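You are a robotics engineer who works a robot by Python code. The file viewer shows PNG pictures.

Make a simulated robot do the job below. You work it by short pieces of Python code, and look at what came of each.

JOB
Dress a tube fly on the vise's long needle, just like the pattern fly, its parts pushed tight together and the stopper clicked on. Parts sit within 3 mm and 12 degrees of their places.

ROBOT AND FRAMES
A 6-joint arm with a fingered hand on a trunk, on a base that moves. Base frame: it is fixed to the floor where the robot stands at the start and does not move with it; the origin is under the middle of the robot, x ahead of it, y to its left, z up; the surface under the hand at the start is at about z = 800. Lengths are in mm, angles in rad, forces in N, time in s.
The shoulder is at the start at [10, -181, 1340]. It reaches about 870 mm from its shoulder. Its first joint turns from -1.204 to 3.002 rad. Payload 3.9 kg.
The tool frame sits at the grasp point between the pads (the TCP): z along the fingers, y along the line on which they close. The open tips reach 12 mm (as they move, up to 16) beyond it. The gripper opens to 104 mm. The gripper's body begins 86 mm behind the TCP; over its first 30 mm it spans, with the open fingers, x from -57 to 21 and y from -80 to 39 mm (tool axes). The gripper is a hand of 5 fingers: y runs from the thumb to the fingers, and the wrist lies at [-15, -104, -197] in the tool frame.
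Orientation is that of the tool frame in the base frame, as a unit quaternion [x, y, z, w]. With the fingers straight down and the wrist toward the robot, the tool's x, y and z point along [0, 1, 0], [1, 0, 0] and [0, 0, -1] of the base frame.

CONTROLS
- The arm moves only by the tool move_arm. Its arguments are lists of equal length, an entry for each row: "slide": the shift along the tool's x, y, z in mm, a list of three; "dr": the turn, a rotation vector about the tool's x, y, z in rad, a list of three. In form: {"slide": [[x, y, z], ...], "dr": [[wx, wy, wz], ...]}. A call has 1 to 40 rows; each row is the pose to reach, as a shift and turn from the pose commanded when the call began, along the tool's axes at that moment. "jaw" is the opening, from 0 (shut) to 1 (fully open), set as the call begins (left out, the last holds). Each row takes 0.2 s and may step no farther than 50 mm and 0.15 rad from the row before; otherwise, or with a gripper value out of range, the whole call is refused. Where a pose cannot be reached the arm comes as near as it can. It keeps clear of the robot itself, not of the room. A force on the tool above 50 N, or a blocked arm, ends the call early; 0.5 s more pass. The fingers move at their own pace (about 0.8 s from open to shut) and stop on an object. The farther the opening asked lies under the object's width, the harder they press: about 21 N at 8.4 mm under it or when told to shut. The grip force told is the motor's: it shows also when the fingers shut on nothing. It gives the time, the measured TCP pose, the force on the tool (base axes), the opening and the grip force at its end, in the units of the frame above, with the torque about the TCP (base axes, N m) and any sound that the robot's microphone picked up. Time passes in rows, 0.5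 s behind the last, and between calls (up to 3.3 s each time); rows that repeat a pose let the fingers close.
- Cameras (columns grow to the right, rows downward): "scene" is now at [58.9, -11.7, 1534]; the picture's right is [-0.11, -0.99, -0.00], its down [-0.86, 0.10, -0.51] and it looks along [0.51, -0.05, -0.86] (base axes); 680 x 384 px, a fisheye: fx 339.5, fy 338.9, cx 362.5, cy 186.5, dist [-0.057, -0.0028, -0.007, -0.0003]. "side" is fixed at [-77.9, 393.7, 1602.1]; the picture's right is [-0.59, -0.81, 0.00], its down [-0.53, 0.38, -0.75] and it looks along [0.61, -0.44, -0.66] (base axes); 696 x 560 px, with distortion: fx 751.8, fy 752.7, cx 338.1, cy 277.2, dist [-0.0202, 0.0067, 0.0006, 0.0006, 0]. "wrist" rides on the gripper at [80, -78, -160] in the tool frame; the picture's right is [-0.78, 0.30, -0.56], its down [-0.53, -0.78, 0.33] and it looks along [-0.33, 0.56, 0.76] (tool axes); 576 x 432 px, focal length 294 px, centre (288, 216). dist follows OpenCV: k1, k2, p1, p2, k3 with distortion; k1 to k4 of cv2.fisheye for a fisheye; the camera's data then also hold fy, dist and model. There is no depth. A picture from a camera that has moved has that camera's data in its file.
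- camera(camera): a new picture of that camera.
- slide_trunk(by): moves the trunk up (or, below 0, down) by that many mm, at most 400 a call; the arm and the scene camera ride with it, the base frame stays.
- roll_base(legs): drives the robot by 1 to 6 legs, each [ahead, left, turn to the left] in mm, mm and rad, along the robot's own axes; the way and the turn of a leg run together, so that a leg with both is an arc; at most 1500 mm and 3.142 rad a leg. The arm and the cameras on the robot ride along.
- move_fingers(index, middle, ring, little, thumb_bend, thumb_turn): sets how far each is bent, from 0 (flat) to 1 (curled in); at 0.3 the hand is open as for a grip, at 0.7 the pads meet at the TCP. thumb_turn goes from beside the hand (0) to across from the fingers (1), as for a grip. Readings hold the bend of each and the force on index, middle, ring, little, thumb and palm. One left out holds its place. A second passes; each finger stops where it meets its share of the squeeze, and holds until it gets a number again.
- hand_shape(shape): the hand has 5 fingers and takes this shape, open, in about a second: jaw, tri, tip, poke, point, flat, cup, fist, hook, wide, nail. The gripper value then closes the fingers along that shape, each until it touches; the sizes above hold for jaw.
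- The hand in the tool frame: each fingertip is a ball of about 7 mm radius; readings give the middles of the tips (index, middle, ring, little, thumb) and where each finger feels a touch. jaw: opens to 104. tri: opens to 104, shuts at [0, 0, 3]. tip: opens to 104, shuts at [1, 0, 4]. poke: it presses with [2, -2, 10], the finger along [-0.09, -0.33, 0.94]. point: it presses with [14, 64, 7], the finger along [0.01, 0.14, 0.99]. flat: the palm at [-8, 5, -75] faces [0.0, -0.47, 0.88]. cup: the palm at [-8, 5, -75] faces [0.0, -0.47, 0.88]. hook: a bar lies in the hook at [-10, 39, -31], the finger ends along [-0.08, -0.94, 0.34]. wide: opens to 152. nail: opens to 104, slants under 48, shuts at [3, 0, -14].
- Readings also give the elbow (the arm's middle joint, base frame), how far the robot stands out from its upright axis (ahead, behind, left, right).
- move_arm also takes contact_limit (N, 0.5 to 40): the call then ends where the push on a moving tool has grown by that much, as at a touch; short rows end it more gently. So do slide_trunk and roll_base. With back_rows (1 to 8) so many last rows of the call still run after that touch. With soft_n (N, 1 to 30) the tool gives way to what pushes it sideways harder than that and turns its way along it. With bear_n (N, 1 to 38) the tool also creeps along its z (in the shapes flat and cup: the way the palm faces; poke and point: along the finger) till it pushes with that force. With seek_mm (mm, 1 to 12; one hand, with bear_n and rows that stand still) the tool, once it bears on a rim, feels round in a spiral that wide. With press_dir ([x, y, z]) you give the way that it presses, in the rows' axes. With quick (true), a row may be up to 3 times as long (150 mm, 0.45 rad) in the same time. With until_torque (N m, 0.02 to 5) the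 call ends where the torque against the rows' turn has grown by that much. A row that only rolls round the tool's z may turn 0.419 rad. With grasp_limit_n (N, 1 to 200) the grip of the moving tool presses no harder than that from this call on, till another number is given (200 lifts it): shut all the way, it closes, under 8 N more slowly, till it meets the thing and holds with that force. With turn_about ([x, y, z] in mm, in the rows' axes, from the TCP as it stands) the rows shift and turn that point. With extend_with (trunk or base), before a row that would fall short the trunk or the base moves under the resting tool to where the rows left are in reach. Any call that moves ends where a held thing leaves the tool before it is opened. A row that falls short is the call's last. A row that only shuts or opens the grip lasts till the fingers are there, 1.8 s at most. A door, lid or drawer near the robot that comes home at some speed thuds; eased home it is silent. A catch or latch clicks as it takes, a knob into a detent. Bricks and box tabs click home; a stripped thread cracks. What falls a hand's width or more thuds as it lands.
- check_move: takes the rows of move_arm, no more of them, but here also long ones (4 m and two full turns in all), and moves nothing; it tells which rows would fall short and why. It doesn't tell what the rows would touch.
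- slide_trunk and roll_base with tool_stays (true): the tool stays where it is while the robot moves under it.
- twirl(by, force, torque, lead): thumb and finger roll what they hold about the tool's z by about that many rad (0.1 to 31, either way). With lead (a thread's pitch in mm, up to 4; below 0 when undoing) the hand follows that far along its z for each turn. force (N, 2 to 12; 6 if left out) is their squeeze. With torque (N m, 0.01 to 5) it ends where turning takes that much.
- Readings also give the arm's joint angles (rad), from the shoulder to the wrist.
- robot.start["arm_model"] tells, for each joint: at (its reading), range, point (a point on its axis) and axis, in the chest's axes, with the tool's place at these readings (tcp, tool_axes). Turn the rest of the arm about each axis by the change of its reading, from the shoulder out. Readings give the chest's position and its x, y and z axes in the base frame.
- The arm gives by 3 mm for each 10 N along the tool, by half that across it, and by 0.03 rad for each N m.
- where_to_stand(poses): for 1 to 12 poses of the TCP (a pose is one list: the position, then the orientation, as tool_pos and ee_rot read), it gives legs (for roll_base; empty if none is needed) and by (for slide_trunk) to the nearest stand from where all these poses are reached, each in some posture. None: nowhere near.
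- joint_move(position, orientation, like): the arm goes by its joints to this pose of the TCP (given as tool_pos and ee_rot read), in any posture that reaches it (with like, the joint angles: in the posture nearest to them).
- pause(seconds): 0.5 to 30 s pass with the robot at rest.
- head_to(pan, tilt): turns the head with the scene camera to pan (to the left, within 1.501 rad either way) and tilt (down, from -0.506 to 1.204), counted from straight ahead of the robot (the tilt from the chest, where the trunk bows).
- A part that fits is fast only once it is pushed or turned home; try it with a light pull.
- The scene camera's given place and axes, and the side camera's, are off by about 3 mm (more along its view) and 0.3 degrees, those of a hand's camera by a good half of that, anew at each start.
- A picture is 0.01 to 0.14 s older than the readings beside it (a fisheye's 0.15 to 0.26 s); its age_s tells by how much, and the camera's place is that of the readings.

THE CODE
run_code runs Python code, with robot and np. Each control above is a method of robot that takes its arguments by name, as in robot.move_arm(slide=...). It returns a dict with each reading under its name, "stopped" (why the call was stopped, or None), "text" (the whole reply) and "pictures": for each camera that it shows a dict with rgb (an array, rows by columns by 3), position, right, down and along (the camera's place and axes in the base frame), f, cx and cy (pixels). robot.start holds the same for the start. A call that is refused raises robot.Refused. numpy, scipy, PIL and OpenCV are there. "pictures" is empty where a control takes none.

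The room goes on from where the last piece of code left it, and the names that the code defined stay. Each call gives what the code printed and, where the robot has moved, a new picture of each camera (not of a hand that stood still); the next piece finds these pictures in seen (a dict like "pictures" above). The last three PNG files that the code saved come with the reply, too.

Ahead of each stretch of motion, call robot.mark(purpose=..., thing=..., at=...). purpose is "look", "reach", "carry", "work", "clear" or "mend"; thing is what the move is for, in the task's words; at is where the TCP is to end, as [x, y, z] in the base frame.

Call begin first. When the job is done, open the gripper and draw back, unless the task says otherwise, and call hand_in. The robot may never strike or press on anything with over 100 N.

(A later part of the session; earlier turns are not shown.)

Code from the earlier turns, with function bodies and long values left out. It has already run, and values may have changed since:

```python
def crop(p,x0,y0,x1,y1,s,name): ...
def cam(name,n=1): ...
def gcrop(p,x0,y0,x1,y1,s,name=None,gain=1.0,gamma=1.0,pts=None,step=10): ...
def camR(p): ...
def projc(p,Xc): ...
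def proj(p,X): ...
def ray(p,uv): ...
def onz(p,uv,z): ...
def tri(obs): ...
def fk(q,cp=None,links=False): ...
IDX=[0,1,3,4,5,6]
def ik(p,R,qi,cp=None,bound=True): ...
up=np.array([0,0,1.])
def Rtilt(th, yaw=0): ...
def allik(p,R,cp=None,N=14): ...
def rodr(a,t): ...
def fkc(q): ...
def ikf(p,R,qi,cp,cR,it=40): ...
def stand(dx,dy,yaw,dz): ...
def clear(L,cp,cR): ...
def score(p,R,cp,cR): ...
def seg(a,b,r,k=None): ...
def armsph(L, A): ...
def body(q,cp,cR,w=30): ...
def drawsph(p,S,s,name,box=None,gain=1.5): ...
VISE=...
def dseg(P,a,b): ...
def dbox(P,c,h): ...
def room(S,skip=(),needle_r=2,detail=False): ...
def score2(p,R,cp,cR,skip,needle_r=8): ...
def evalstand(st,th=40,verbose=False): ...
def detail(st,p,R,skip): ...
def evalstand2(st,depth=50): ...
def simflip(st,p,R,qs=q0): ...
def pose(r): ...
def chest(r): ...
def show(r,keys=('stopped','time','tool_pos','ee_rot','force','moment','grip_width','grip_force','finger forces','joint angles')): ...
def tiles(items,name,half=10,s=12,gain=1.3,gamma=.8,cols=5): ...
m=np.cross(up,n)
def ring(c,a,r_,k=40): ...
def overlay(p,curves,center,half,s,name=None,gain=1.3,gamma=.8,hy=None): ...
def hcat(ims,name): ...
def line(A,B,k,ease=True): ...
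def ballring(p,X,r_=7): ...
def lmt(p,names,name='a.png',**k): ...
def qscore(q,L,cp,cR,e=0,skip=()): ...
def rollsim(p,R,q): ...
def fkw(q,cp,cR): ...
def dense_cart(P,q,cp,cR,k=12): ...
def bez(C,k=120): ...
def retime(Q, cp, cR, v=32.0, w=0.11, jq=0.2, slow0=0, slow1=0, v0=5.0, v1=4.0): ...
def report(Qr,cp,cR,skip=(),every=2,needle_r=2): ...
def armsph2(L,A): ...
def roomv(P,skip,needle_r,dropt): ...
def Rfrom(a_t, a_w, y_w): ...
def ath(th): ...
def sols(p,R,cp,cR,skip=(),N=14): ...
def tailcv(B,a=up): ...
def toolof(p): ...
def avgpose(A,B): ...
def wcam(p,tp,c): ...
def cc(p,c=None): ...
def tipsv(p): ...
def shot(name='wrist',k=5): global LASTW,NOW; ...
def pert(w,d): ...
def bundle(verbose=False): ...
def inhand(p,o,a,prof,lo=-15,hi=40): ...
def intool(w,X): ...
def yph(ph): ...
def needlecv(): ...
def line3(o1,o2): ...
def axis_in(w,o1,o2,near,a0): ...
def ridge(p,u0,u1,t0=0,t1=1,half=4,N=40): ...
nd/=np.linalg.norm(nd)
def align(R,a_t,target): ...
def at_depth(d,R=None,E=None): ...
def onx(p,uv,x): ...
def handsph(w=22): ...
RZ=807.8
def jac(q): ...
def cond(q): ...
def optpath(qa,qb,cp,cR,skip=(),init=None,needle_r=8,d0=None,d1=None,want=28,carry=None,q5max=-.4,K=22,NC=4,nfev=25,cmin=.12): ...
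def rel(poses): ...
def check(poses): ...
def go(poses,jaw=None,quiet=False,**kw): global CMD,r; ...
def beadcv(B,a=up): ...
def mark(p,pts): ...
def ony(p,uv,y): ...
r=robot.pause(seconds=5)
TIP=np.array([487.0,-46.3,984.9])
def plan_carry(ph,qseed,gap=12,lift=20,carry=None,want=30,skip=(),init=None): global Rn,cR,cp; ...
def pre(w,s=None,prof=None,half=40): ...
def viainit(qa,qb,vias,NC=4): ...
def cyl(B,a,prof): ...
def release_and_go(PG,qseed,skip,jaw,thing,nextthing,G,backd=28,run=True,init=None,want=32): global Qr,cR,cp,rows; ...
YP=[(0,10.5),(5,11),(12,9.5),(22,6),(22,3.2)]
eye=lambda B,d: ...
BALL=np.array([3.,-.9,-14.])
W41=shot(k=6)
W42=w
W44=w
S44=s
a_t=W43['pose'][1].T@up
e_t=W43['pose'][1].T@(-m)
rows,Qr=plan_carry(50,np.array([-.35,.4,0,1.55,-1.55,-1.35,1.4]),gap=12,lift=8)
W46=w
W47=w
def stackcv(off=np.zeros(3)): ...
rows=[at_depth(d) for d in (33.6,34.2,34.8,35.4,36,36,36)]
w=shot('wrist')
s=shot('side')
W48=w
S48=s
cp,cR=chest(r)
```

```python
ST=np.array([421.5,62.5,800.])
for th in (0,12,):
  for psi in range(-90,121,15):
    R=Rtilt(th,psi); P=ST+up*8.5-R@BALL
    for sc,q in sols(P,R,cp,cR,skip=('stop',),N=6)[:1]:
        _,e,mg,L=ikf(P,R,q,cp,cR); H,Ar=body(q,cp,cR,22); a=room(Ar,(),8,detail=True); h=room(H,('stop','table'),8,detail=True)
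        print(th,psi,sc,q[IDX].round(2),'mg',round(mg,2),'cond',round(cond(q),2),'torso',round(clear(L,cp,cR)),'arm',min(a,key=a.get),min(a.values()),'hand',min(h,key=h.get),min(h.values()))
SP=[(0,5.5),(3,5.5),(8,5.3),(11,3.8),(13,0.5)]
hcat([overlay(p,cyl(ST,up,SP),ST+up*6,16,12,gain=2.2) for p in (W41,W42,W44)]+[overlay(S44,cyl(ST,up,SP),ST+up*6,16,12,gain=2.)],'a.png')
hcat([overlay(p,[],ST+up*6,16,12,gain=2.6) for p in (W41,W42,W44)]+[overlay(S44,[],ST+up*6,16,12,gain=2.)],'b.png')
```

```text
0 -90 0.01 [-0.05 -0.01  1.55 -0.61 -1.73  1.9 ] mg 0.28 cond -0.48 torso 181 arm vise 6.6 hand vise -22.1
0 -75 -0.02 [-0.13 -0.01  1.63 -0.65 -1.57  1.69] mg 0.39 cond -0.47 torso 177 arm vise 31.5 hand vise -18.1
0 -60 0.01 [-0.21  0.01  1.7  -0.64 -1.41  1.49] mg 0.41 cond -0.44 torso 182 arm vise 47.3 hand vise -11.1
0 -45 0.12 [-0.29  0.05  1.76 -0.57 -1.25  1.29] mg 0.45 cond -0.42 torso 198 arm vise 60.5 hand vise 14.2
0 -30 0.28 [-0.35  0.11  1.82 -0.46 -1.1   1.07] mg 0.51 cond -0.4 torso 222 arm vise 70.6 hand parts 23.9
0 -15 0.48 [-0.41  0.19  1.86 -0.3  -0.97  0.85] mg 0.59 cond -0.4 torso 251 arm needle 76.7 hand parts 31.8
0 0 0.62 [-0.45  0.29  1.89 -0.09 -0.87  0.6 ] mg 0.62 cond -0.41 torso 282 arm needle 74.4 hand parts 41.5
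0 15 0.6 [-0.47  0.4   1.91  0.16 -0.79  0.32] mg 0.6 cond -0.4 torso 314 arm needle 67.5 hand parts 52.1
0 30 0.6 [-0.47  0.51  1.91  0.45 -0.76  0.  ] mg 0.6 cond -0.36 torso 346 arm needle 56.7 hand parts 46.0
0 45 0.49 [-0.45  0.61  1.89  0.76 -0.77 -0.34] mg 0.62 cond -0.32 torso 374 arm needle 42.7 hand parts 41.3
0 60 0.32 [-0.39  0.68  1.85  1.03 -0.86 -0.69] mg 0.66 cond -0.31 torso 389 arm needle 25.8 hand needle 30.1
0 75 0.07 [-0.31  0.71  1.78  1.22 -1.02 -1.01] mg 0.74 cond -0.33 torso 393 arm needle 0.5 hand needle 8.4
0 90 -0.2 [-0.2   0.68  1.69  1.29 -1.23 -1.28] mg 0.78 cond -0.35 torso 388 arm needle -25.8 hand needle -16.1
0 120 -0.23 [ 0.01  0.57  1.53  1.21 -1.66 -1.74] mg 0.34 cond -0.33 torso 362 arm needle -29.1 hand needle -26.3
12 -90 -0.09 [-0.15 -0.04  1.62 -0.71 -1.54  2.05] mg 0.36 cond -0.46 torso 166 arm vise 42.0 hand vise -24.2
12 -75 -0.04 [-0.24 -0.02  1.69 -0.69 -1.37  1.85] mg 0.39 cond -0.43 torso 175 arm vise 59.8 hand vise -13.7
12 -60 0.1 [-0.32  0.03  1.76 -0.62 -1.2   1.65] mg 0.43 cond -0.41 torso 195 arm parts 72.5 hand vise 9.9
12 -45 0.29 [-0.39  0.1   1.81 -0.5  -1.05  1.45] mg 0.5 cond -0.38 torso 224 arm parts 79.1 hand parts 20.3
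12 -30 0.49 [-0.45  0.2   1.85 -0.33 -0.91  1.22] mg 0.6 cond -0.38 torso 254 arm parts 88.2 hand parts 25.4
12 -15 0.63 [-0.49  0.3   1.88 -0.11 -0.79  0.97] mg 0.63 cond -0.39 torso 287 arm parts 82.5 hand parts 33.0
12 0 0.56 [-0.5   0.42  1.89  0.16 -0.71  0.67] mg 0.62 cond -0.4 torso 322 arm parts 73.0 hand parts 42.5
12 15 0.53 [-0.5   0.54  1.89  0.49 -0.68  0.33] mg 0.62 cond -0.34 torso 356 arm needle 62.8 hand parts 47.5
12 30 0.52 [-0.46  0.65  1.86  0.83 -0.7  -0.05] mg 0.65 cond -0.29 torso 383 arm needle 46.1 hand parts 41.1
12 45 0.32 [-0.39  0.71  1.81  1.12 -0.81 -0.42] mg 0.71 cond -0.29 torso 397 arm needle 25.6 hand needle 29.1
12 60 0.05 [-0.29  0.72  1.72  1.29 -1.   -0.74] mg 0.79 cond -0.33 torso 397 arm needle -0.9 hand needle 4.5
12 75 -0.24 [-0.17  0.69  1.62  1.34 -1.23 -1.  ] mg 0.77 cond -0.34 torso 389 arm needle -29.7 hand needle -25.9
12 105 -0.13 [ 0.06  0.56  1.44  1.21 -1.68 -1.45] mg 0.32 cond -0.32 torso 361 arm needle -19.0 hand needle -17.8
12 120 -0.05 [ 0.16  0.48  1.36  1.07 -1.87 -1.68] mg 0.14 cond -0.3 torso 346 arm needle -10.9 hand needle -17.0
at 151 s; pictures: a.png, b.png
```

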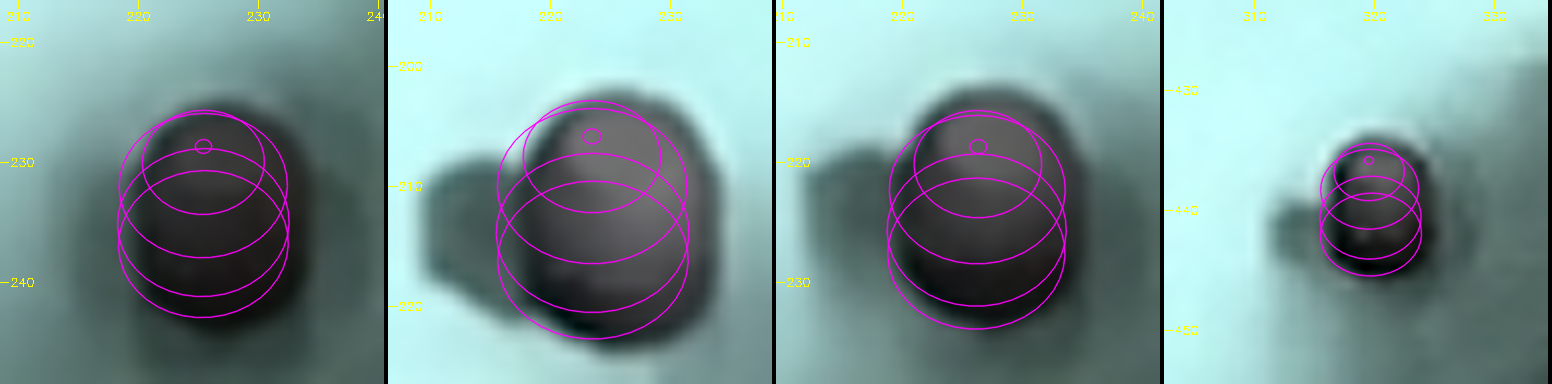

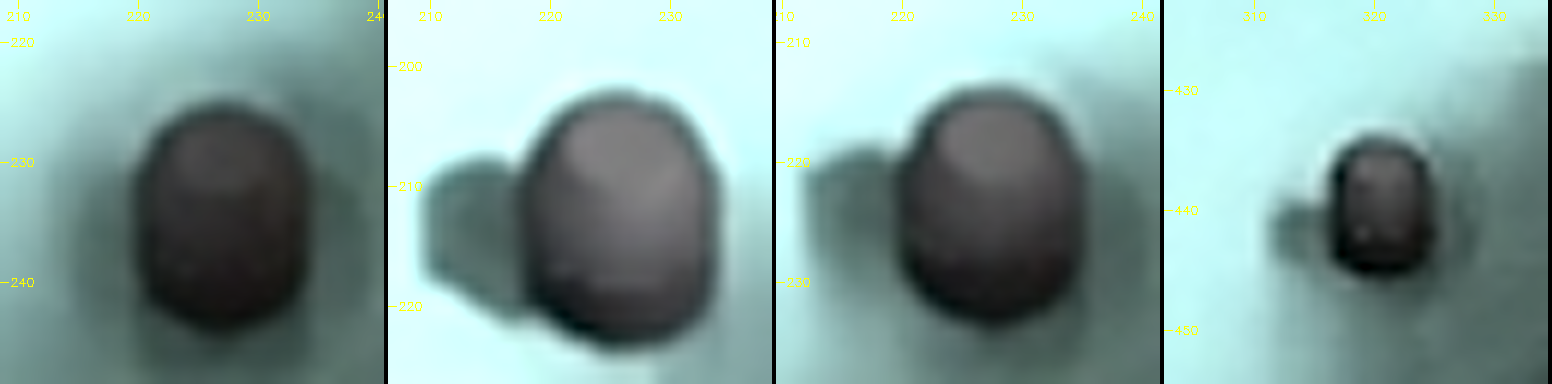

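```python
obs=[(cc(W41),(227.0,234.5)),(cc(W42),(225.7,212.8)),(cc(W44),(227.3,223.5)),(cc(S44),(320.6,439.7))]
for q_,uv in obs: print(onz(q_,uv,805.7))
print(tri(obs))
gcrop(W41,100,190,340,370,6,'a.png',1.6,.8)
gcrop(S44,270,400,380,530,8,'b.png',1.4,.8)
```

```text
[420.11  61.68 805.7 ]
[420.21  61.36 805.7 ]
[421.48  61.7  805.7 ]
[420.24  61.84 805.7 ]
(array([421.12,  61.39, 804.64]), [array([-0.03, -0.54]), array([-0.43, -0.23]), array([0.54, 1.  ]), array([-0.09, -0.11])])
at 151 s; pictures: a.png, b.png
```

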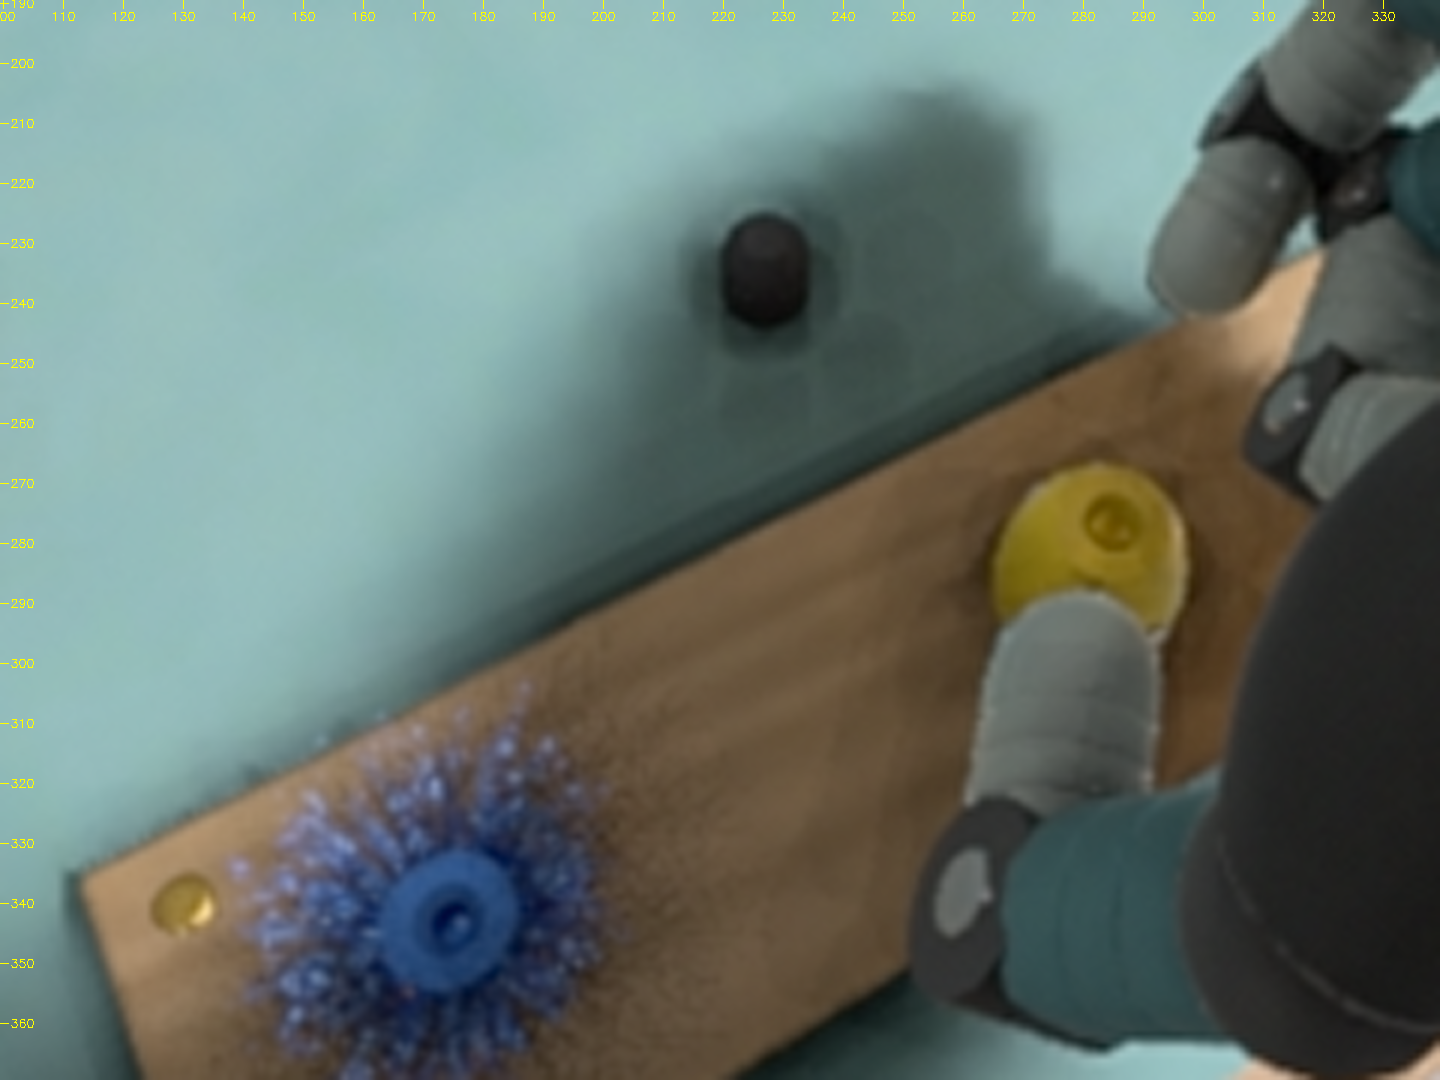

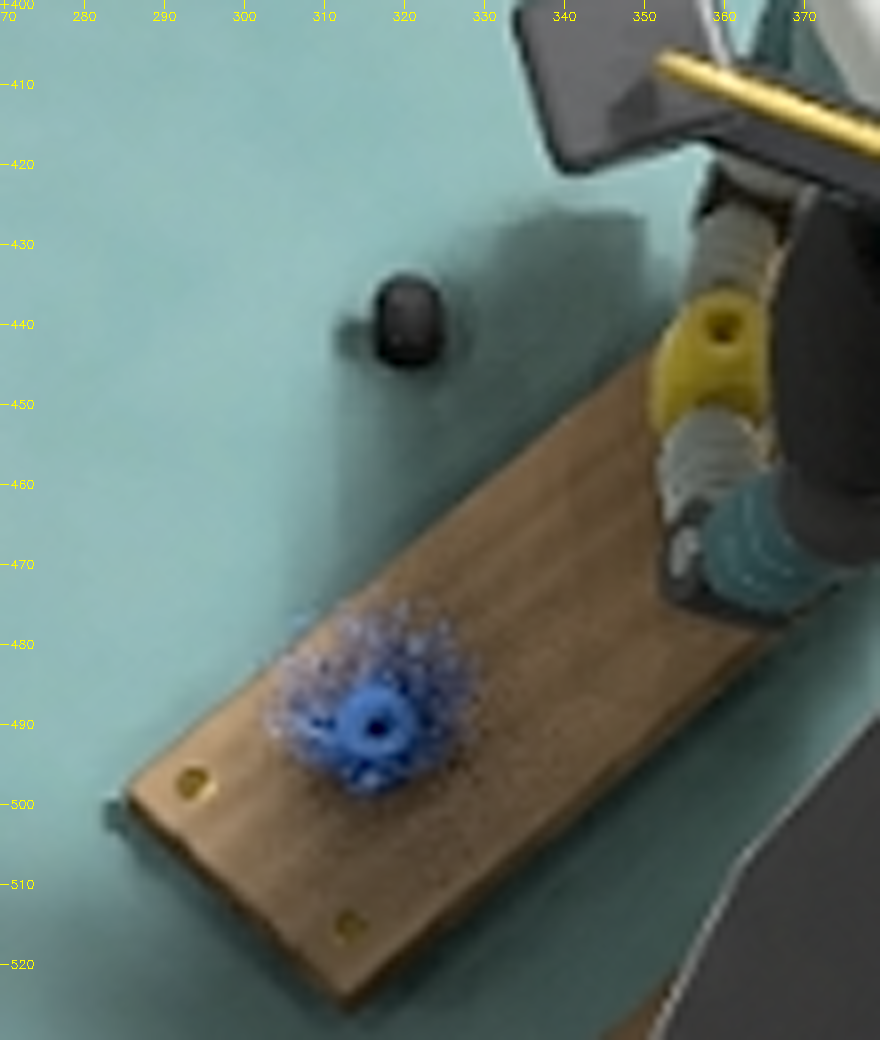

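```python
ST=np.array([420.6,61.6,800.])
Ee=[onz(cc(W41),uv,RZ) for uv in ((113,336),(200,290),(290,244))]+[onz(cc(S44),uv,RZ) for uv in ((285.5,498),(350,443))]
for X in Ee: print(X,(ST-X)@m)
print(VISE)
edge=np.mean([X@m for X in Ee]); 
def drack(H):
    a=H[:,:3]@m-edge; b=H[:,2]-RZ
    return (np.where((a<0)&(b<0),np.maximum(a,b),np.hypot(np.maximum(a,0),np.maximum(b,0)))-H[:,3]).min()
for th in (0,12,25):
  for psi in (-75,-65,-55,-45,30,45,50,55,60,65,70):
    R=Rtilt(th,psi); P=ST+up*9-R@BALL
    for sc,q in sols(P,R,cp,cR,skip=('stop',),N=6)[:1]:
        _,e,mg,L=ikf(P,R,q,cp,cR); H,Ar=body(q,cp,cR,20); a=room(Ar,(),8,detail=True); h=room(H,('stop','table'),8,detail=True)
        print(th,psi,q[IDX].round(2),'mg',round(mg,2),'torso',round(clear(L,cp,cR)),'arm',min(a,key=a.get),min(a.values()),'hand',min(h,key=h.get),min(h.values()),'rack',round(drack(H),1))
```

```text
[373.3 146.4 807.8] 33.03763620890826
[383.49  91.8  807.8 ] 31.76691061372313
[396.04  18.25 807.8 ] 31.220049818474468
[373.03 146.56 807.8 ] 33.27657089416903
[392.38  34.96 807.8 ] 32.13755449594823
[(array([464.54,  96.92, 987.  ]), (457, 142, 943), 10), ((457, 142, 943), (453, 170, 986), 9), ((453, 170, 986), (443, 228, 986), 15), ((447, 206, 812), (446, 205, 986), 7)]
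0 -75 [-0.13 -0.01  1.63 -0.65 -1.57  1.69] mg 0.39 torso 177 arm vise 32.6 hand vise -19.4 rack 9.7
0 -65 [-0.19  0.    1.68 -0.65 -1.46  1.56] mg 0.4 torso 179 arm vise 43.3 hand vise -16.5 rack 3.7
0 -55 [-0.24  0.02  1.73 -0.62 -1.35  1.42] mg 0.42 torso 187 arm vise 53.1 hand vise -3.1 rack -1.6
0 -45 [-0.29  0.05  1.77 -0.57 -1.25  1.29] mg 0.45 torso 198 arm vise 61.6 hand vise 14.9 rack -5.9
0 30 [-0.48  0.51  1.92  0.45 -0.75  0.01] mg 0.6 torso 347 arm needle 57.4 hand parts 45.9 rack -7.8
0 45 [-0.45  0.62  1.9   0.76 -0.77 -0.34] mg 0.62 torso 375 arm needle 43.5 hand parts 41.3 rack -3.5
0 50 [-0.44  0.64  1.89  0.86 -0.79 -0.46] mg 0.63 torso 381 arm needle 38.3 hand parts 40.7 rack -1.1
0 55 [-0.42  0.67  1.87  0.95 -0.82 -0.57] mg 0.64 torso 387 arm needle 33.1 hand needle 35.8 rack 1.5
0 60 [-0.4   0.69  1.85  1.04 -0.86 -0.69] mg 0.66 torso 391 arm needle 26.8 hand needle 30.7 rack 4.3
0 65 [-0.37  0.7   1.83  1.11 -0.9  -0.8 ] mg 0.68 torso 393 arm needle 18.5 hand needle 23.8 rack 7.3
0 70 [-0.34  0.71  1.81  1.17 -0.95 -0.91] mg 0.71 torso 394 arm needle 10.1 hand needle 16.6 rack 10.4
12 -75 [-0.25 -0.01  1.7  -0.69 -1.37  1.85] mg 0.39 torso 175 arm vise 60.9 hand vise -12.6 rack 7.2
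12 -65 [-0.3   0.01  1.74 -0.65 -1.26  1.72] mg 0.42 torso 188 arm vise 70.8 hand vise 2.7 rack 3.3
12 -55 [-0.35  0.05  1.78 -0.59 -1.15  1.58] mg 0.46 torso 204 arm parts 75.2 hand parts 19.0 rack -2.1
12 -45 [-0.4   0.1   1.82 -0.5  -1.05  1.45] mg 0.51 torso 224 arm parts 80.0 hand parts 21.6 rack -6.4
12 30 [-0.47  0.65  1.87  0.83 -0.7  -0.05] mg 0.65 torso 384 arm needle 46.8 hand parts 41.0 rack -8.2
12 45 [-0.4   0.72  1.81  1.13 -0.81 -0.42] mg 0.7 torso 398 arm needle 26.7 hand needle 29.9 rack -3.5
12 50 [-0.37  0.73  1.78  1.2  -0.87 -0.54] mg 0.73 torso 400 arm needle 17.9 hand needle 21.8 rack -1.0
12 55 [-0.33  0.73  1.75  1.26 -0.93 -0.64] mg 0.76 torso 400 arm needle 9.1 hand needle 13.8 rack 1.7
12 60 [-0.29  0.73  1.72  1.3  -1.   -0.74] mg 0.79 torso 399 arm needle 0.1 hand needle 5.5 rack 4.5
12 65 [-0.25  0.72  1.69  1.33 -1.07 -0.84] mg 0.82 torso 397 arm needle -8.9 hand needle -4.7 rack 7.5
12 70 [-0.21  0.71  1.66  1.34 -1.15 -0.92] mg 0.85 torso 394 arm needle -18.6 hand needle -14.8 rack 10.6
25 -75 [-0.35 -0.01  1.71 -0.79 -1.13  2.07] mg 0.39 torso 183 arm parts 61.6 hand parts 14.9 rack -1.3
25 -65 [-0.41  0.04  1.75 -0.72 -1.01  1.95] mg 0.44 torso 201 arm parts 66.9 hand parts 15.2 rack -0.1
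25 -55 [-0.46  0.1   1.78 -0.62 -0.89  1.82] mg 0.5 torso 222 arm parts 73.7 hand parts 17.9 rack -2.5
25 -45 [-0.5   0.17  1.81 -0.5  -0.78  1.68] mg 0.57 torso 245 arm parts 81.7 hand parts 18.6 rack -6.9
25 30 [-0.43  0.76  1.76  1.31 -0.69 -0.24] mg 0.73 torso 408 arm needle 41.9 hand parts 36.2 rack -8.7
25 45 [-0.3   0.76  1.64  1.48 -0.93 -0.56] mg 0.85 torso 407 arm needle 8.9 hand needle 15.7 rack -3.5
25 50 [-0.25  0.75  1.6   1.5  -1.02 -0.64] mg 0.9 torso 404 arm needle -3.5 hand needle 5.2 rack -0.9
25 55 [-0.2   0.73  1.56  1.5  -1.11 -0.72] mg 0.9 torso 400 arm needle -16.0 hand needle -4.9 rack 1.8
25 60 [-0.15  0.72  1.52  1.49 -1.2  -0.79] mg 0.8 torso 396 arm needle -28.3 hand needle -14.1 rack 4.7
at 151 s; pictures: none, as the robot has not moved
```

```python
Rs=Rtilt(0,61); Gs=ST+up*9.3-Rs@BALL; PG=(Gs+up*30,Rs)
CMD=W48['pose']
back=release_and_go(PG,np.array([-.4,.69,0,1.9,1.04,-.86,-.69]),('stop',),.34,'','',Gs)
print(back,Gs)
```

```text
len 472 straight 214 clear [18 35 40 46 39 31 30 31 35 40 44 44 39 34 32 32 33 32 30 28 26 27 28 26 21 14] torso 260 cond 0.15
0 [486. -40. 986.] [-0.31  0.24  1.6  -1.68 -1.3   1.3 ] torso 255 arm parts 53.6 hand needle 1.0
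3 [480. -45. 992.] [-0.34  0.25  1.64 -1.67 -1.31  1.29] torso 257 arm parts 62.6 hand needle 5.6
6 [ 454.  -67. 1013.] [-0.4   0.27  1.8  -1.54 -1.4   1.24] torso 260 arm vise 85.1 hand vise 35.2
9 [ 453. -133.  984.] [-0.54  0.5   1.91 -1.08 -1.44  1.11] torso 326 arm needle 94.0 hand needle 40.4
12 [ 465. -168.  950.] [-0.66  0.72  1.91 -0.78 -1.33  0.98] torso 378 arm needle 85.0 hand needle 28.1
15 [ 469. -181.  917.] [-0.76  0.88  1.9  -0.52 -1.18  0.83] torso 415 arm needle 78.7 hand needle 37.5
18 [ 456. -165.  881.] [-0.83  0.96  1.92 -0.3  -1.    0.62] torso 431 arm needle 78.5 hand needle 43.9
21 [432. -99. 853.] [-0.81  0.9   2.01 -0.06 -0.83  0.28] torso 418 arm needle 81.1 hand needle 31.3
24 [423.  -5. 844.] [-0.65  0.74  2.09  0.29 -0.83 -0.16] torso 391 arm needle 66.8 hand parts 25.6
27 [420.  53. 830.] [-0.48  0.74  2.02  0.8  -0.89 -0.5 ] torso 398 arm needle 31.3 hand needle 26.7
30 [424.  61. 825.] [-0.44  0.79  1.95  1.06 -0.84 -0.6 ] torso 414 arm needle 17.3 hand needle 18.4
31
max steps 31.6 0.119
every row is in reach
[-0.65 -0.48  0.6 ] [423.73  61.43 795.3 ]
at 151 s; pictures: scene, wrist, side
```

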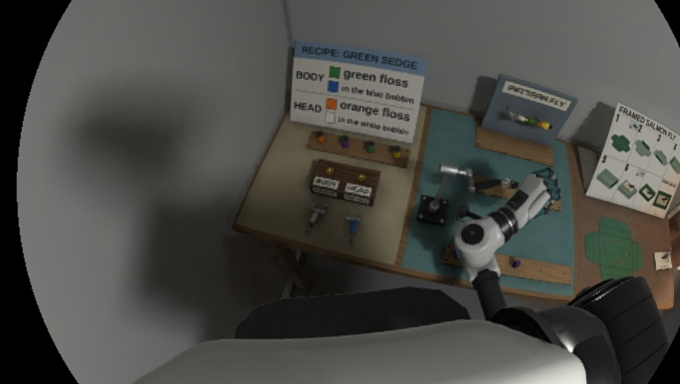

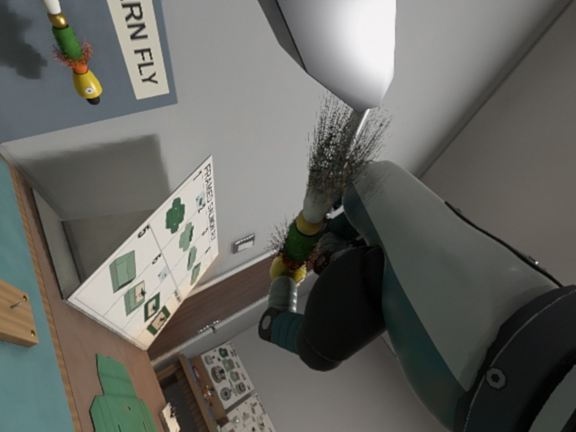

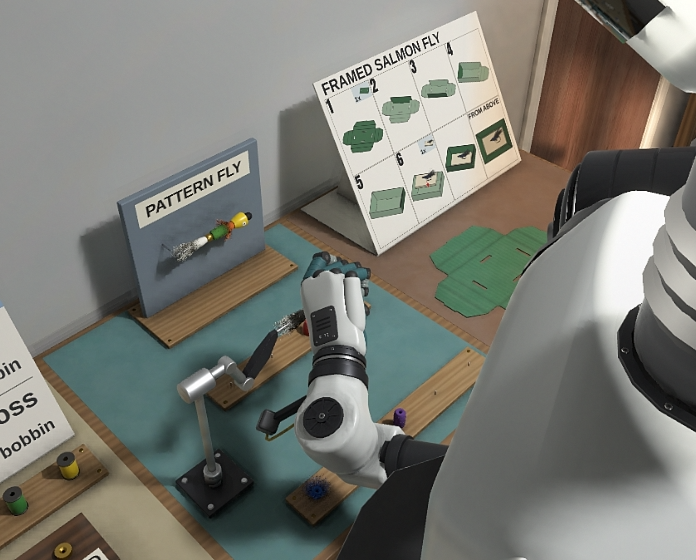

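```python
for th in (0,-8,-12,-16):
  for psi in (60,65,70,75):
    out=[]
    for dz in (0,30):
        R=Rtilt(th,psi); P=ST+up*(9+dz)-R@BALL
        q,e,mg,L=ikf(P,R,np.array([-.4,.69,0,1.9,1.04,-.86,-.69]),cp,cR); H,Ar=body(q,cp,cR,20); a=room(Ar,(),11,detail=True); h=room(H,('stop','table'),11,detail=True)
        out+=['|',min(a,key=a.get),min(a.values()),min(h,key=h.get),min(h.values()),'rack',round(drack(H),1)]
    print(th,psi,q[IDX].round(2),*out)
# check the sphere model against the side picture
q=np.array(r['joint angles']); H,Ar=body(q,cp,cR,20)
cv=[(ballring(cc(S48),x[:3],x[3]),1) for x in Ar]+[(ballring(cc(S48),x[:3],x[3]),0) for x in H if x[3]>12]
overlay(S48,cv,(380,370),150,4,'a.png',gain=1.);
```

```text
0 60 [-0.45  0.78  1.95  1.04 -0.83 -0.58] | needle 23.8 needle 27.7 rack 4.3 | needle 15.5 needle 16.3 rack 25.4
0 65 [-0.42  0.8   1.93  1.13 -0.87 -0.7 ] | needle 15.5 needle 20.8 rack 7.3 | needle 9.4 needle 12.1 rack 26.8
0 70 [-0.39  0.81  1.9   1.2  -0.92 -0.81] | needle 7.1 needle 13.6 rack 10.4 | needle 3.1 needle 6.1 rack 28.3
0 75 [-0.36  0.81  1.88  1.25 -0.98 -0.91] | needle -1.5 needle 6.3 rack 13.6 | needle -3.1 needle 0.2 rack 30.2
-8 60 [-0.5   0.72  2.    0.82 -0.77 -0.55] | needle 39.6 parts 40.7 rack 4.1 | needle 32.4 needle 28.6 rack 25.6
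-8 65 [-0.48  0.75  1.99  0.93 -0.79 -0.67] | needle 34.6 needle 37.6 rack 7.1 | needle 27.0 needle 25.0 rack 26.9
-8 70 [-0.47  0.78  1.97  1.02 -0.81 -0.79] | needle 29.5 needle 32.8 rack 10.1 | needle 21.3 needle 21.3 rack 28.4
-8 75 [-0.44  0.8   1.95  1.11 -0.85 -0.9 ] | needle 22.1 needle 27.3 rack 13.3 | needle 15.5 needle 17.6 rack 30.2
-12 60 [-0.52  0.68  2.02  0.72 -0.75 -0.55] | needle 47.6 parts 40.5 rack 4.0 | needle 40.9 needle 33.5 rack 25.6
-12 65 [-0.51  0.72  2.01  0.82 -0.75 -0.66] | needle 43.0 parts 40.4 rack 6.9 | needle 35.9 needle 32.0 rack 26.9
-12 70 [-0.5   0.75  2.    0.93 -0.77 -0.78] | needle 38.1 parts 40.8 rack 10.0 | needle 30.6 needle 28.5 rack 28.4
-12 75 [-0.48  0.78  1.98  1.03 -0.79 -0.9 ] | needle 33.0 needle 36.4 rack 13.2 | needle 25.0 needle 24.9 rack 30.3
-16 60 [-0.54  0.63  2.03  0.61 -0.73 -0.55] | needle 56.0 parts 40.4 rack 3.9 | needle 49.4 needle 35.8 rack 25.6
-16 65 [-0.53  0.68  2.02  0.72 -0.72 -0.66] | needle 51.6 parts 40.0 rack 6.8 | needle 44.8 vise 35.0 rack 26.9
-16 70 [-0.52  0.72  2.01  0.83 -0.72 -0.78] | needle 47.0 parts 40.1 rack 9.9 | needle 39.8 vise 33.8 rack 28.4
-16 75 [-0.51  0.76  2.    0.95 -0.74 -0.9 ] | needle 42.0 parts 37.5 rack 13.0 | needle 34.5 needle 32.4 rack 30.2
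at 151 s; pictures: a.png
```

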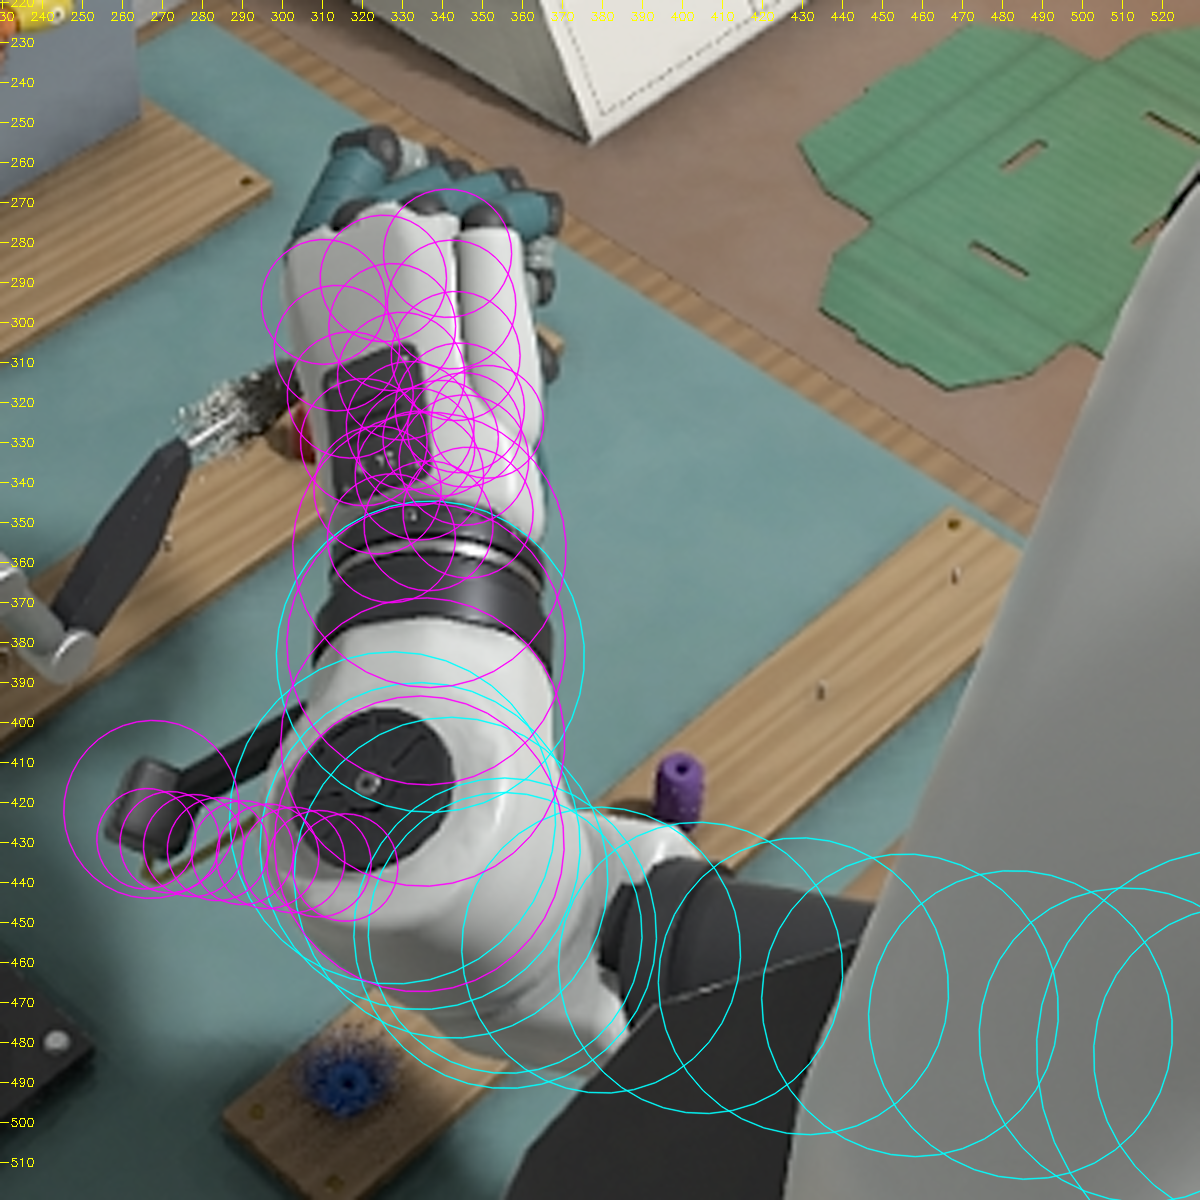

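```python
THS=-12
Rs=Rtilt(THS,64); Gs=ST+up*9.3-Rs@BALL; PG=(Gs+up*30,Rs)
qseed=np.array([-.5,.7,0,2.0,.8,-.75,-.65])
CMD=W48['pose']
qa=ikf(*CMD,np.array(r['joint angles']),cp,cR)[0]; qb=ikf(*PG,qseed,cp,cR)[0]
cands=[]
for via in (None,[(400,-60,990),(385,-50,930),(390,-10,880),(415,40,850)],[(420,-90,990),(400,-100,930),(400,-40,870),(415,40,850)]):
    init=None
    if via:
        init=[]
        for i,v in enumerate(via):
            qq=qa+(qb-qa)*(i+1)/5; R=fkw(qq,cp,cR)[1]; init.append(ikf(np.array(v,float),R,qq,cp,cR)[0])
    back=release_and_go(PG,qseed,('stop',),.34,'','',Gs,init=init,want=28)
    cands.append((rows,Qr))
```

```text
len 273 straight 212 clear [18 23 28 31 33 35 35 33 32 30 28 28 30 34 40 46 47 42 36 31 28 29 28 29 28 23] torso 261 cond 0.12
0 [486. -40. 986.] [-0.31  0.24  1.6  -1.68 -1.3   1.3 ] torso 255 arm parts 53.6 hand needle 1.0
3 [480. -46. 992.] [-0.34  0.25  1.64 -1.67 -1.31  1.29] torso 257 arm parts 62.8 hand needle 5.7
6 [ 460.  -58. 1008.] [-0.5   0.34  1.84 -1.54 -1.23  1.2 ] torso 275 arm needle 102.0 hand needle 26.2
9 [429. -62. 997.] [-0.78  0.51  2.09 -1.25 -1.11  1.16] torso 295 arm needle 156.5 hand needle 38.5
12 [406. -39. 958.] [-0.93  0.62  2.17 -1.02 -0.92  1.11] torso 308 arm needle 172.6 hand needle 34.4
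15 [403.  -9. 910.] [-0.9   0.65  2.14 -0.74 -0.66  0.8 ] torso 332 arm needle 151.6 hand needle 50.1
18 [419.  20. 873.] [-0.78  0.65  2.09 -0.19 -0.51  0.22] torso 362 arm needle 108.9 hand needle 31.0
21 [428.  47. 845.] [-0.65  0.67  2.07  0.4  -0.56 -0.32] torso 380 arm needle 71.7 hand needle 27.3
24 [426.  61. 828.] [-0.53  0.71  2.02  0.77 -0.72 -0.61] torso 391 arm needle 44.6 hand table 31.8
25 [426.  61. 826.] [-0.51  0.71  2.01  0.8  -0.75 -0.64] torso 393 arm needle 39.9 hand table 30.7
26
max steps 19.4 0.115
every row is in reach
len 263 straight 212 clear [18 24 27 29 31 32 31 30 29 29 28 28 29 32 36 41 44 40 36 30 28 29 28 28 29 23] torso 261 cond 0.16
0 [486. -40. 986.] [-0.31  0.24  1.6  -1.68 -1.3   1.3 ] torso 255 arm parts 53.6 hand needle 1.0
3 [480. -45. 992.] [-0.34  0.25  1.64 -1.67 -1.31  1.29] torso 257 arm parts 62.7 hand needle 5.7
6 [ 457.  -56. 1008.] [-0.5   0.32  1.86 -1.54 -1.23  1.19] torso 270 arm needle 104.3 hand needle 28.1
9 [426. -38. 996.] [-0.71  0.35  2.08 -1.34 -1.03  1.  ] torso 268 arm needle 153.6 hand needle 35.1
12 [403. -14. 966.] [-0.82  0.38  2.2  -1.05 -0.84  0.74] torso 272 arm needle 172.4 hand needle 34.1
15 [400.  13. 922.] [-0.81  0.44  2.22 -0.6  -0.7   0.37] torso 300 arm needle 153.4 hand needle 45.5
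18 [414.  41. 874.] [-0.7   0.55  2.17 -0.02 -0.66 -0.08] torso 339 arm needle 105.5 hand needle 29.4
21 [425.  59. 838.] [-0.57  0.65  2.07  0.54 -0.7  -0.47] torso 376 arm needle 59.3 hand vise 30.8
24 [426.  61. 826.] [-0.51  0.71  2.01  0.8  -0.75 -0.64] torso 393 arm needle 39.9 hand table 30.7
25
max steps 19.7 0.114
every row is in reach
len 267 straight 212 clear [18 24 27 29 30 31 30 29 29 29 28 28 29 31 36 42 45 39 32 29 30 28 28 29 28 23] torso 261 cond 0.16
0 [486. -40. 986.] [-0.31  0.24  1.6  -1.68 -1.3   1.3 ] torso 255 arm parts 53.6 hand needle 1.0
3 [480. -45. 992.] [-0.34  0.25  1.64 -1.67 -1.31  1.29] torso 257 arm parts 62.6 hand needle 5.7
6 [ 458.  -59. 1008.] [-0.49  0.31  1.86 -1.51 -1.25  1.15] torso 271 arm needle 100.8 hand needle 27.6
9 [430. -52. 997.] [-0.71  0.41  2.1  -1.22 -1.09  0.99] torso 282 arm needle 149.7 hand needle 33.9
12 [403. -27. 966.] [-0.84  0.46  2.23 -0.95 -0.93  0.82] torso 287 arm needle 172.1 hand needle 34.2
15 [398.   4. 919.] [-0.83  0.5   2.23 -0.56 -0.77  0.47] torso 310 arm needle 151.5 hand needle 45.6
18 [413.  33. 869.] [-0.71  0.58  2.16  0.   -0.68  0.  ] torso 348 arm needle 102.0 hand needle 28.1
21 [424.  55. 838.] [-0.59  0.68  2.07  0.56 -0.68 -0.42] torso 383 arm needle 58.7 hand needle 30.7
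24 [426.  61. 826.] [-0.51  0.71  2.01  0.8  -0.75 -0.64] torso 393 arm needle 39.9 hand table 30.7
25
max steps 20.7 0.114
every row is in reach
at 151 s; pictures: scene, wrist, side
```

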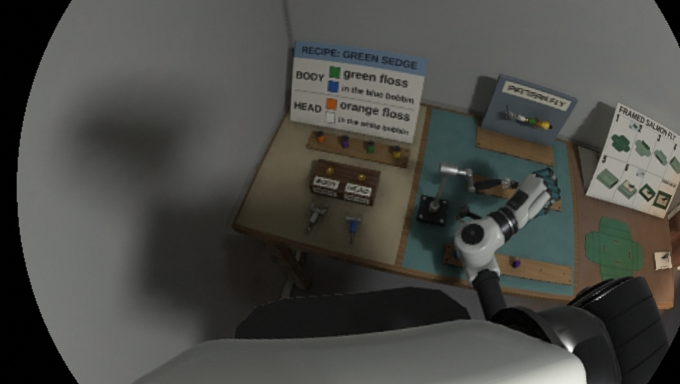

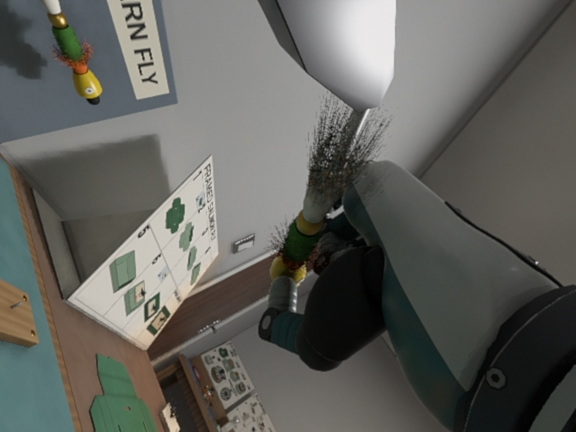

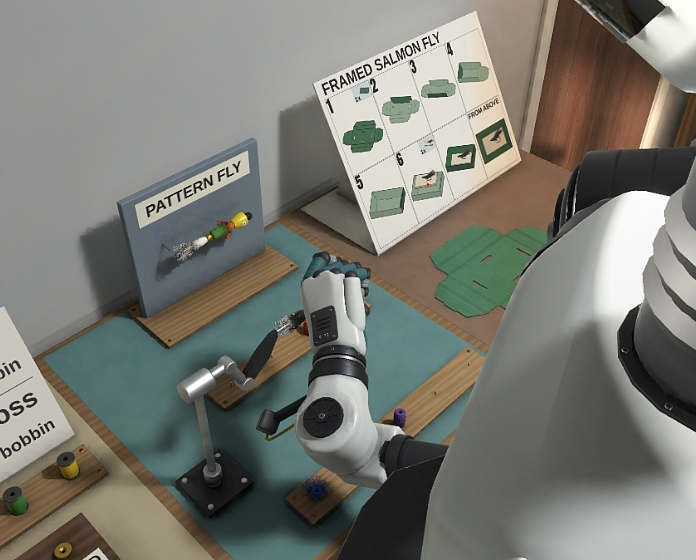

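```python
rows,Qr=cands[1]
CMD=W48['pose']
robot.mark(purpose='clear',thing='yellow head',at=[float(x) for x in rows[6][0]])
go([CMD],jaw=.34)
robot.mark(purpose='reach',thing='stopper',at=[float(x) for x in Gs])
go(rows)
w=shot('wrist'); s=shot('side'); W49=w; S49=s
print(w['pose'][0])
SP=[(0,5.6),(3,5.6),(8,5.),(12,3.5)]
hcat([overlay(w,cyl(ST,up,SP),ST+up*6,45,8,gain=1.8),overlay(s,needlecv(),TIP-nd*45,55,7,gain=1.1)],'a.png')
```

```text
{'stopped': None, 'time': 152.2, 'tool_pos': [487.7, -38.4, 984.1], 'ee_rot': [0.669, 0.436, -0.041, 0.601], 'force': [0.1, -0.5, 0.0], 'moment': [0.01, 0.03, -0.03], 'grip_width': 34.9, 'grip_force': 0.2, 'finger forces': [0.1, 0.0, 0.0, 0.0, 0.0, 0.0], 'joint angles': [-0.298, 0.229, 0.0, 1.59, -1.695, -1.3, 1.304]}
tips [2.8, 24.7, -13.2] [2.0, -26.4, -15.5]
  > mean force: [0.01, -0.46, 0.17]
  > joints allow a turn about the tool's z of: [1.396, -2.618]
err [-0.66  0.59  0.08] [ 1.01 -0.32  1.09]
{'stopped': None, 'time': 157.7, 'tool_pos': [426.0, 61.7, 826.9], 'ee_rot': [0.143, 0.984, -0.013, 0.103], 'force': [0.3, 0.0, -0.6], 'moment': [0.02, 0.03, -0.03], 'grip_width': 34.9, 'grip_force': 0.0, 'finger forces': [0.1, 0.0, 0.0, 0.0, 0.0, 0.1], 'joint angles': [-0.506, 0.702, 0.0, 2.019, 0.792, -0.768, -0.635]}
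tips [2.8, 24.7, -13.2] [2.0, -26.4, -15.5]
  > joints allow a turn about the tool's z of: [1.571, -1.571]
err [-0.46  0.92  0.67] [4.12 0.24 3.9 ]
[426.38  62.29 826.43]
at 158 s; pictures: scene, wrist, side, a.png
```

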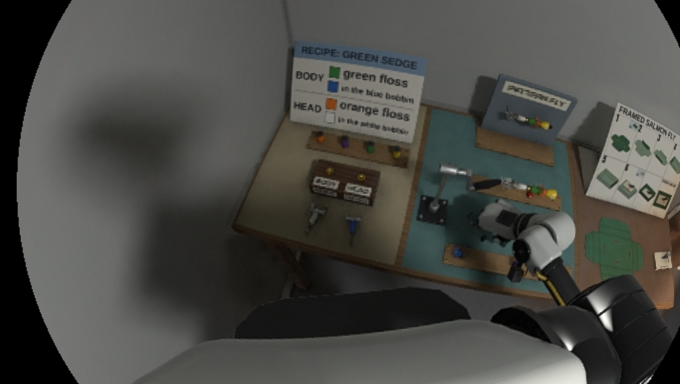

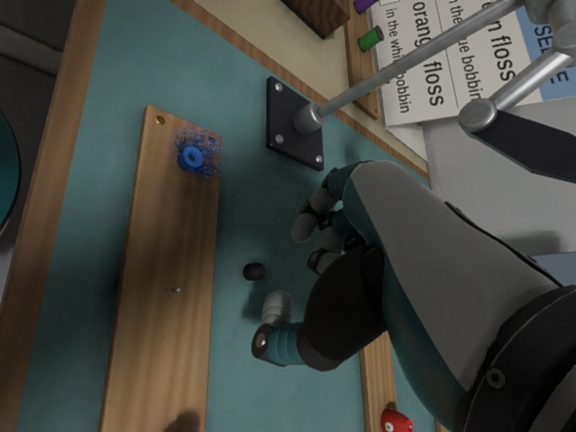

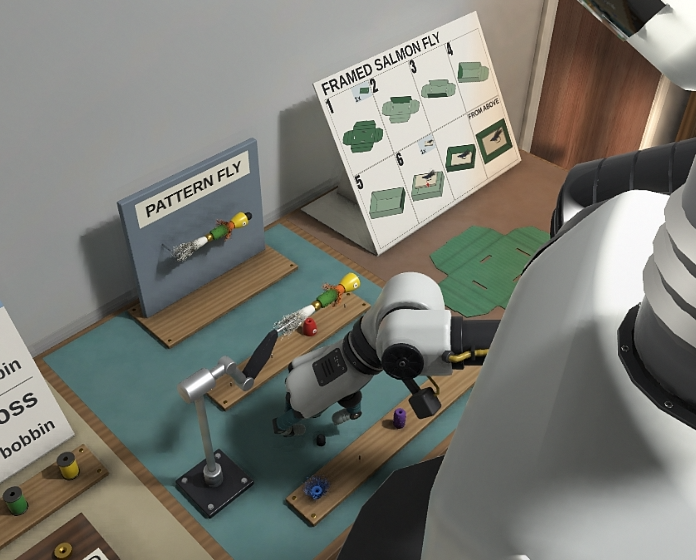

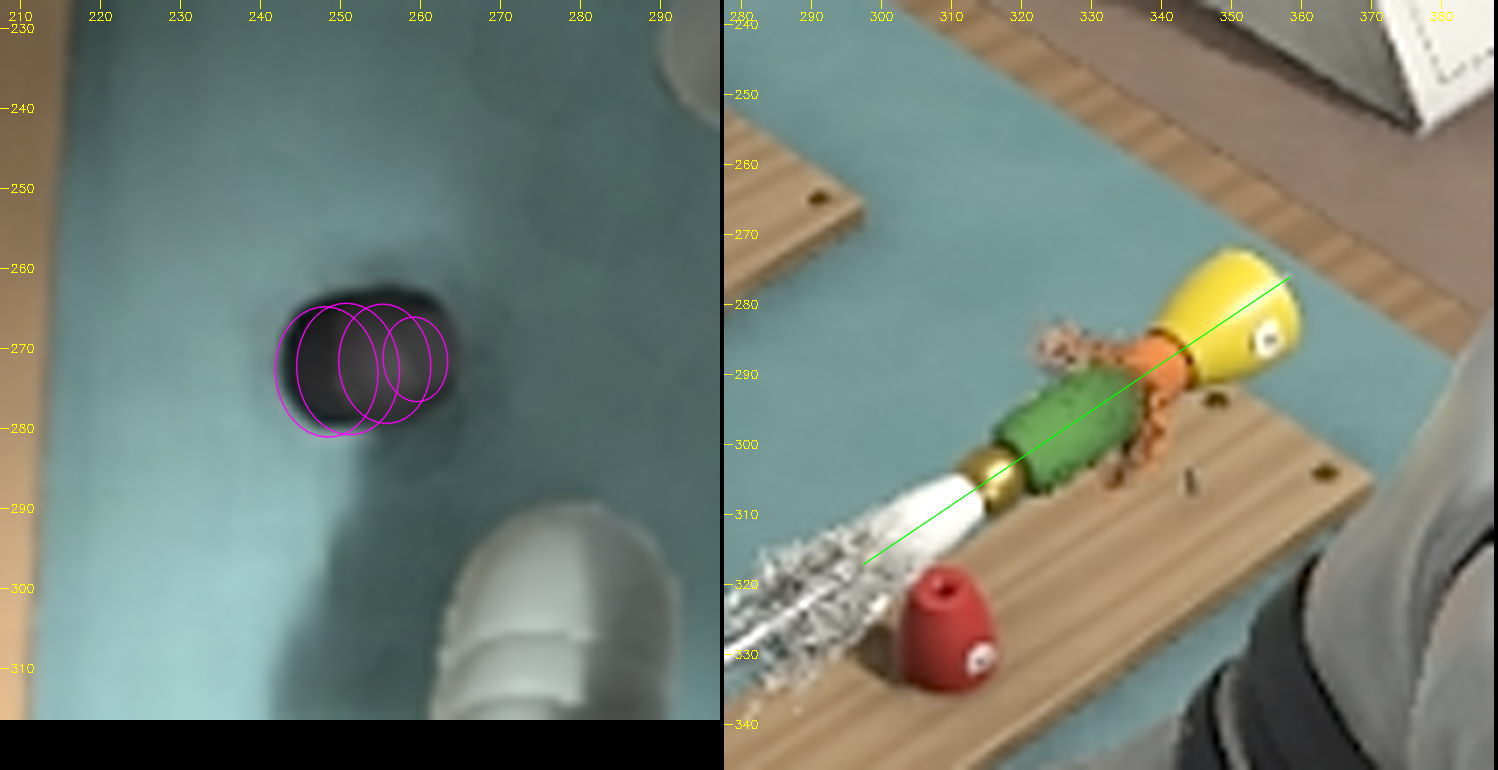

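```python
def headcv(dfront,roll=0):
    B=TIP-nd*dfront; e=-m*np.cos(roll)+up*np.sin(roll)
    return cyl(B,-nd,YP)+[(B-nd*6.5+e*10.8,3),(TIP,1)]
hcat([overlay(S49,headcv(d_),TIP-nd*18,18,14,gain=1.) for d_ in (6,8,10)],'a.png')
hcat([overlay(S49,[],TIP-nd*18,20,20,gain=.9),overlay(S49,[],(238,222),20,20,gain=.9)],'c.png')
obs2=obs+[(cc(W49),(253.7,270.9))]*2
print(tri(obs2)); print(onz(cc(W49),(253.7,270.9),805.3))
hcat([overlay(W49,[],ST+up*6,18,20,gain=2.5),overlay(S49,cyl(ST,up,SP),ST+up*6,18,20,gain=2.)],'b.png')
```

```text
(array([419.72,  62.01, 806.99]), [array([-0.26, -0.26]), array([-0.71, -0.21]), array([0.33, 1.19]), array([ 0.11, -0.28]), array([0.09, 0.21]), array([0.09, 0.21])])
[420.91  62.58 805.3 ]
at 158 s; pictures: a.png, c.png, b.png
```

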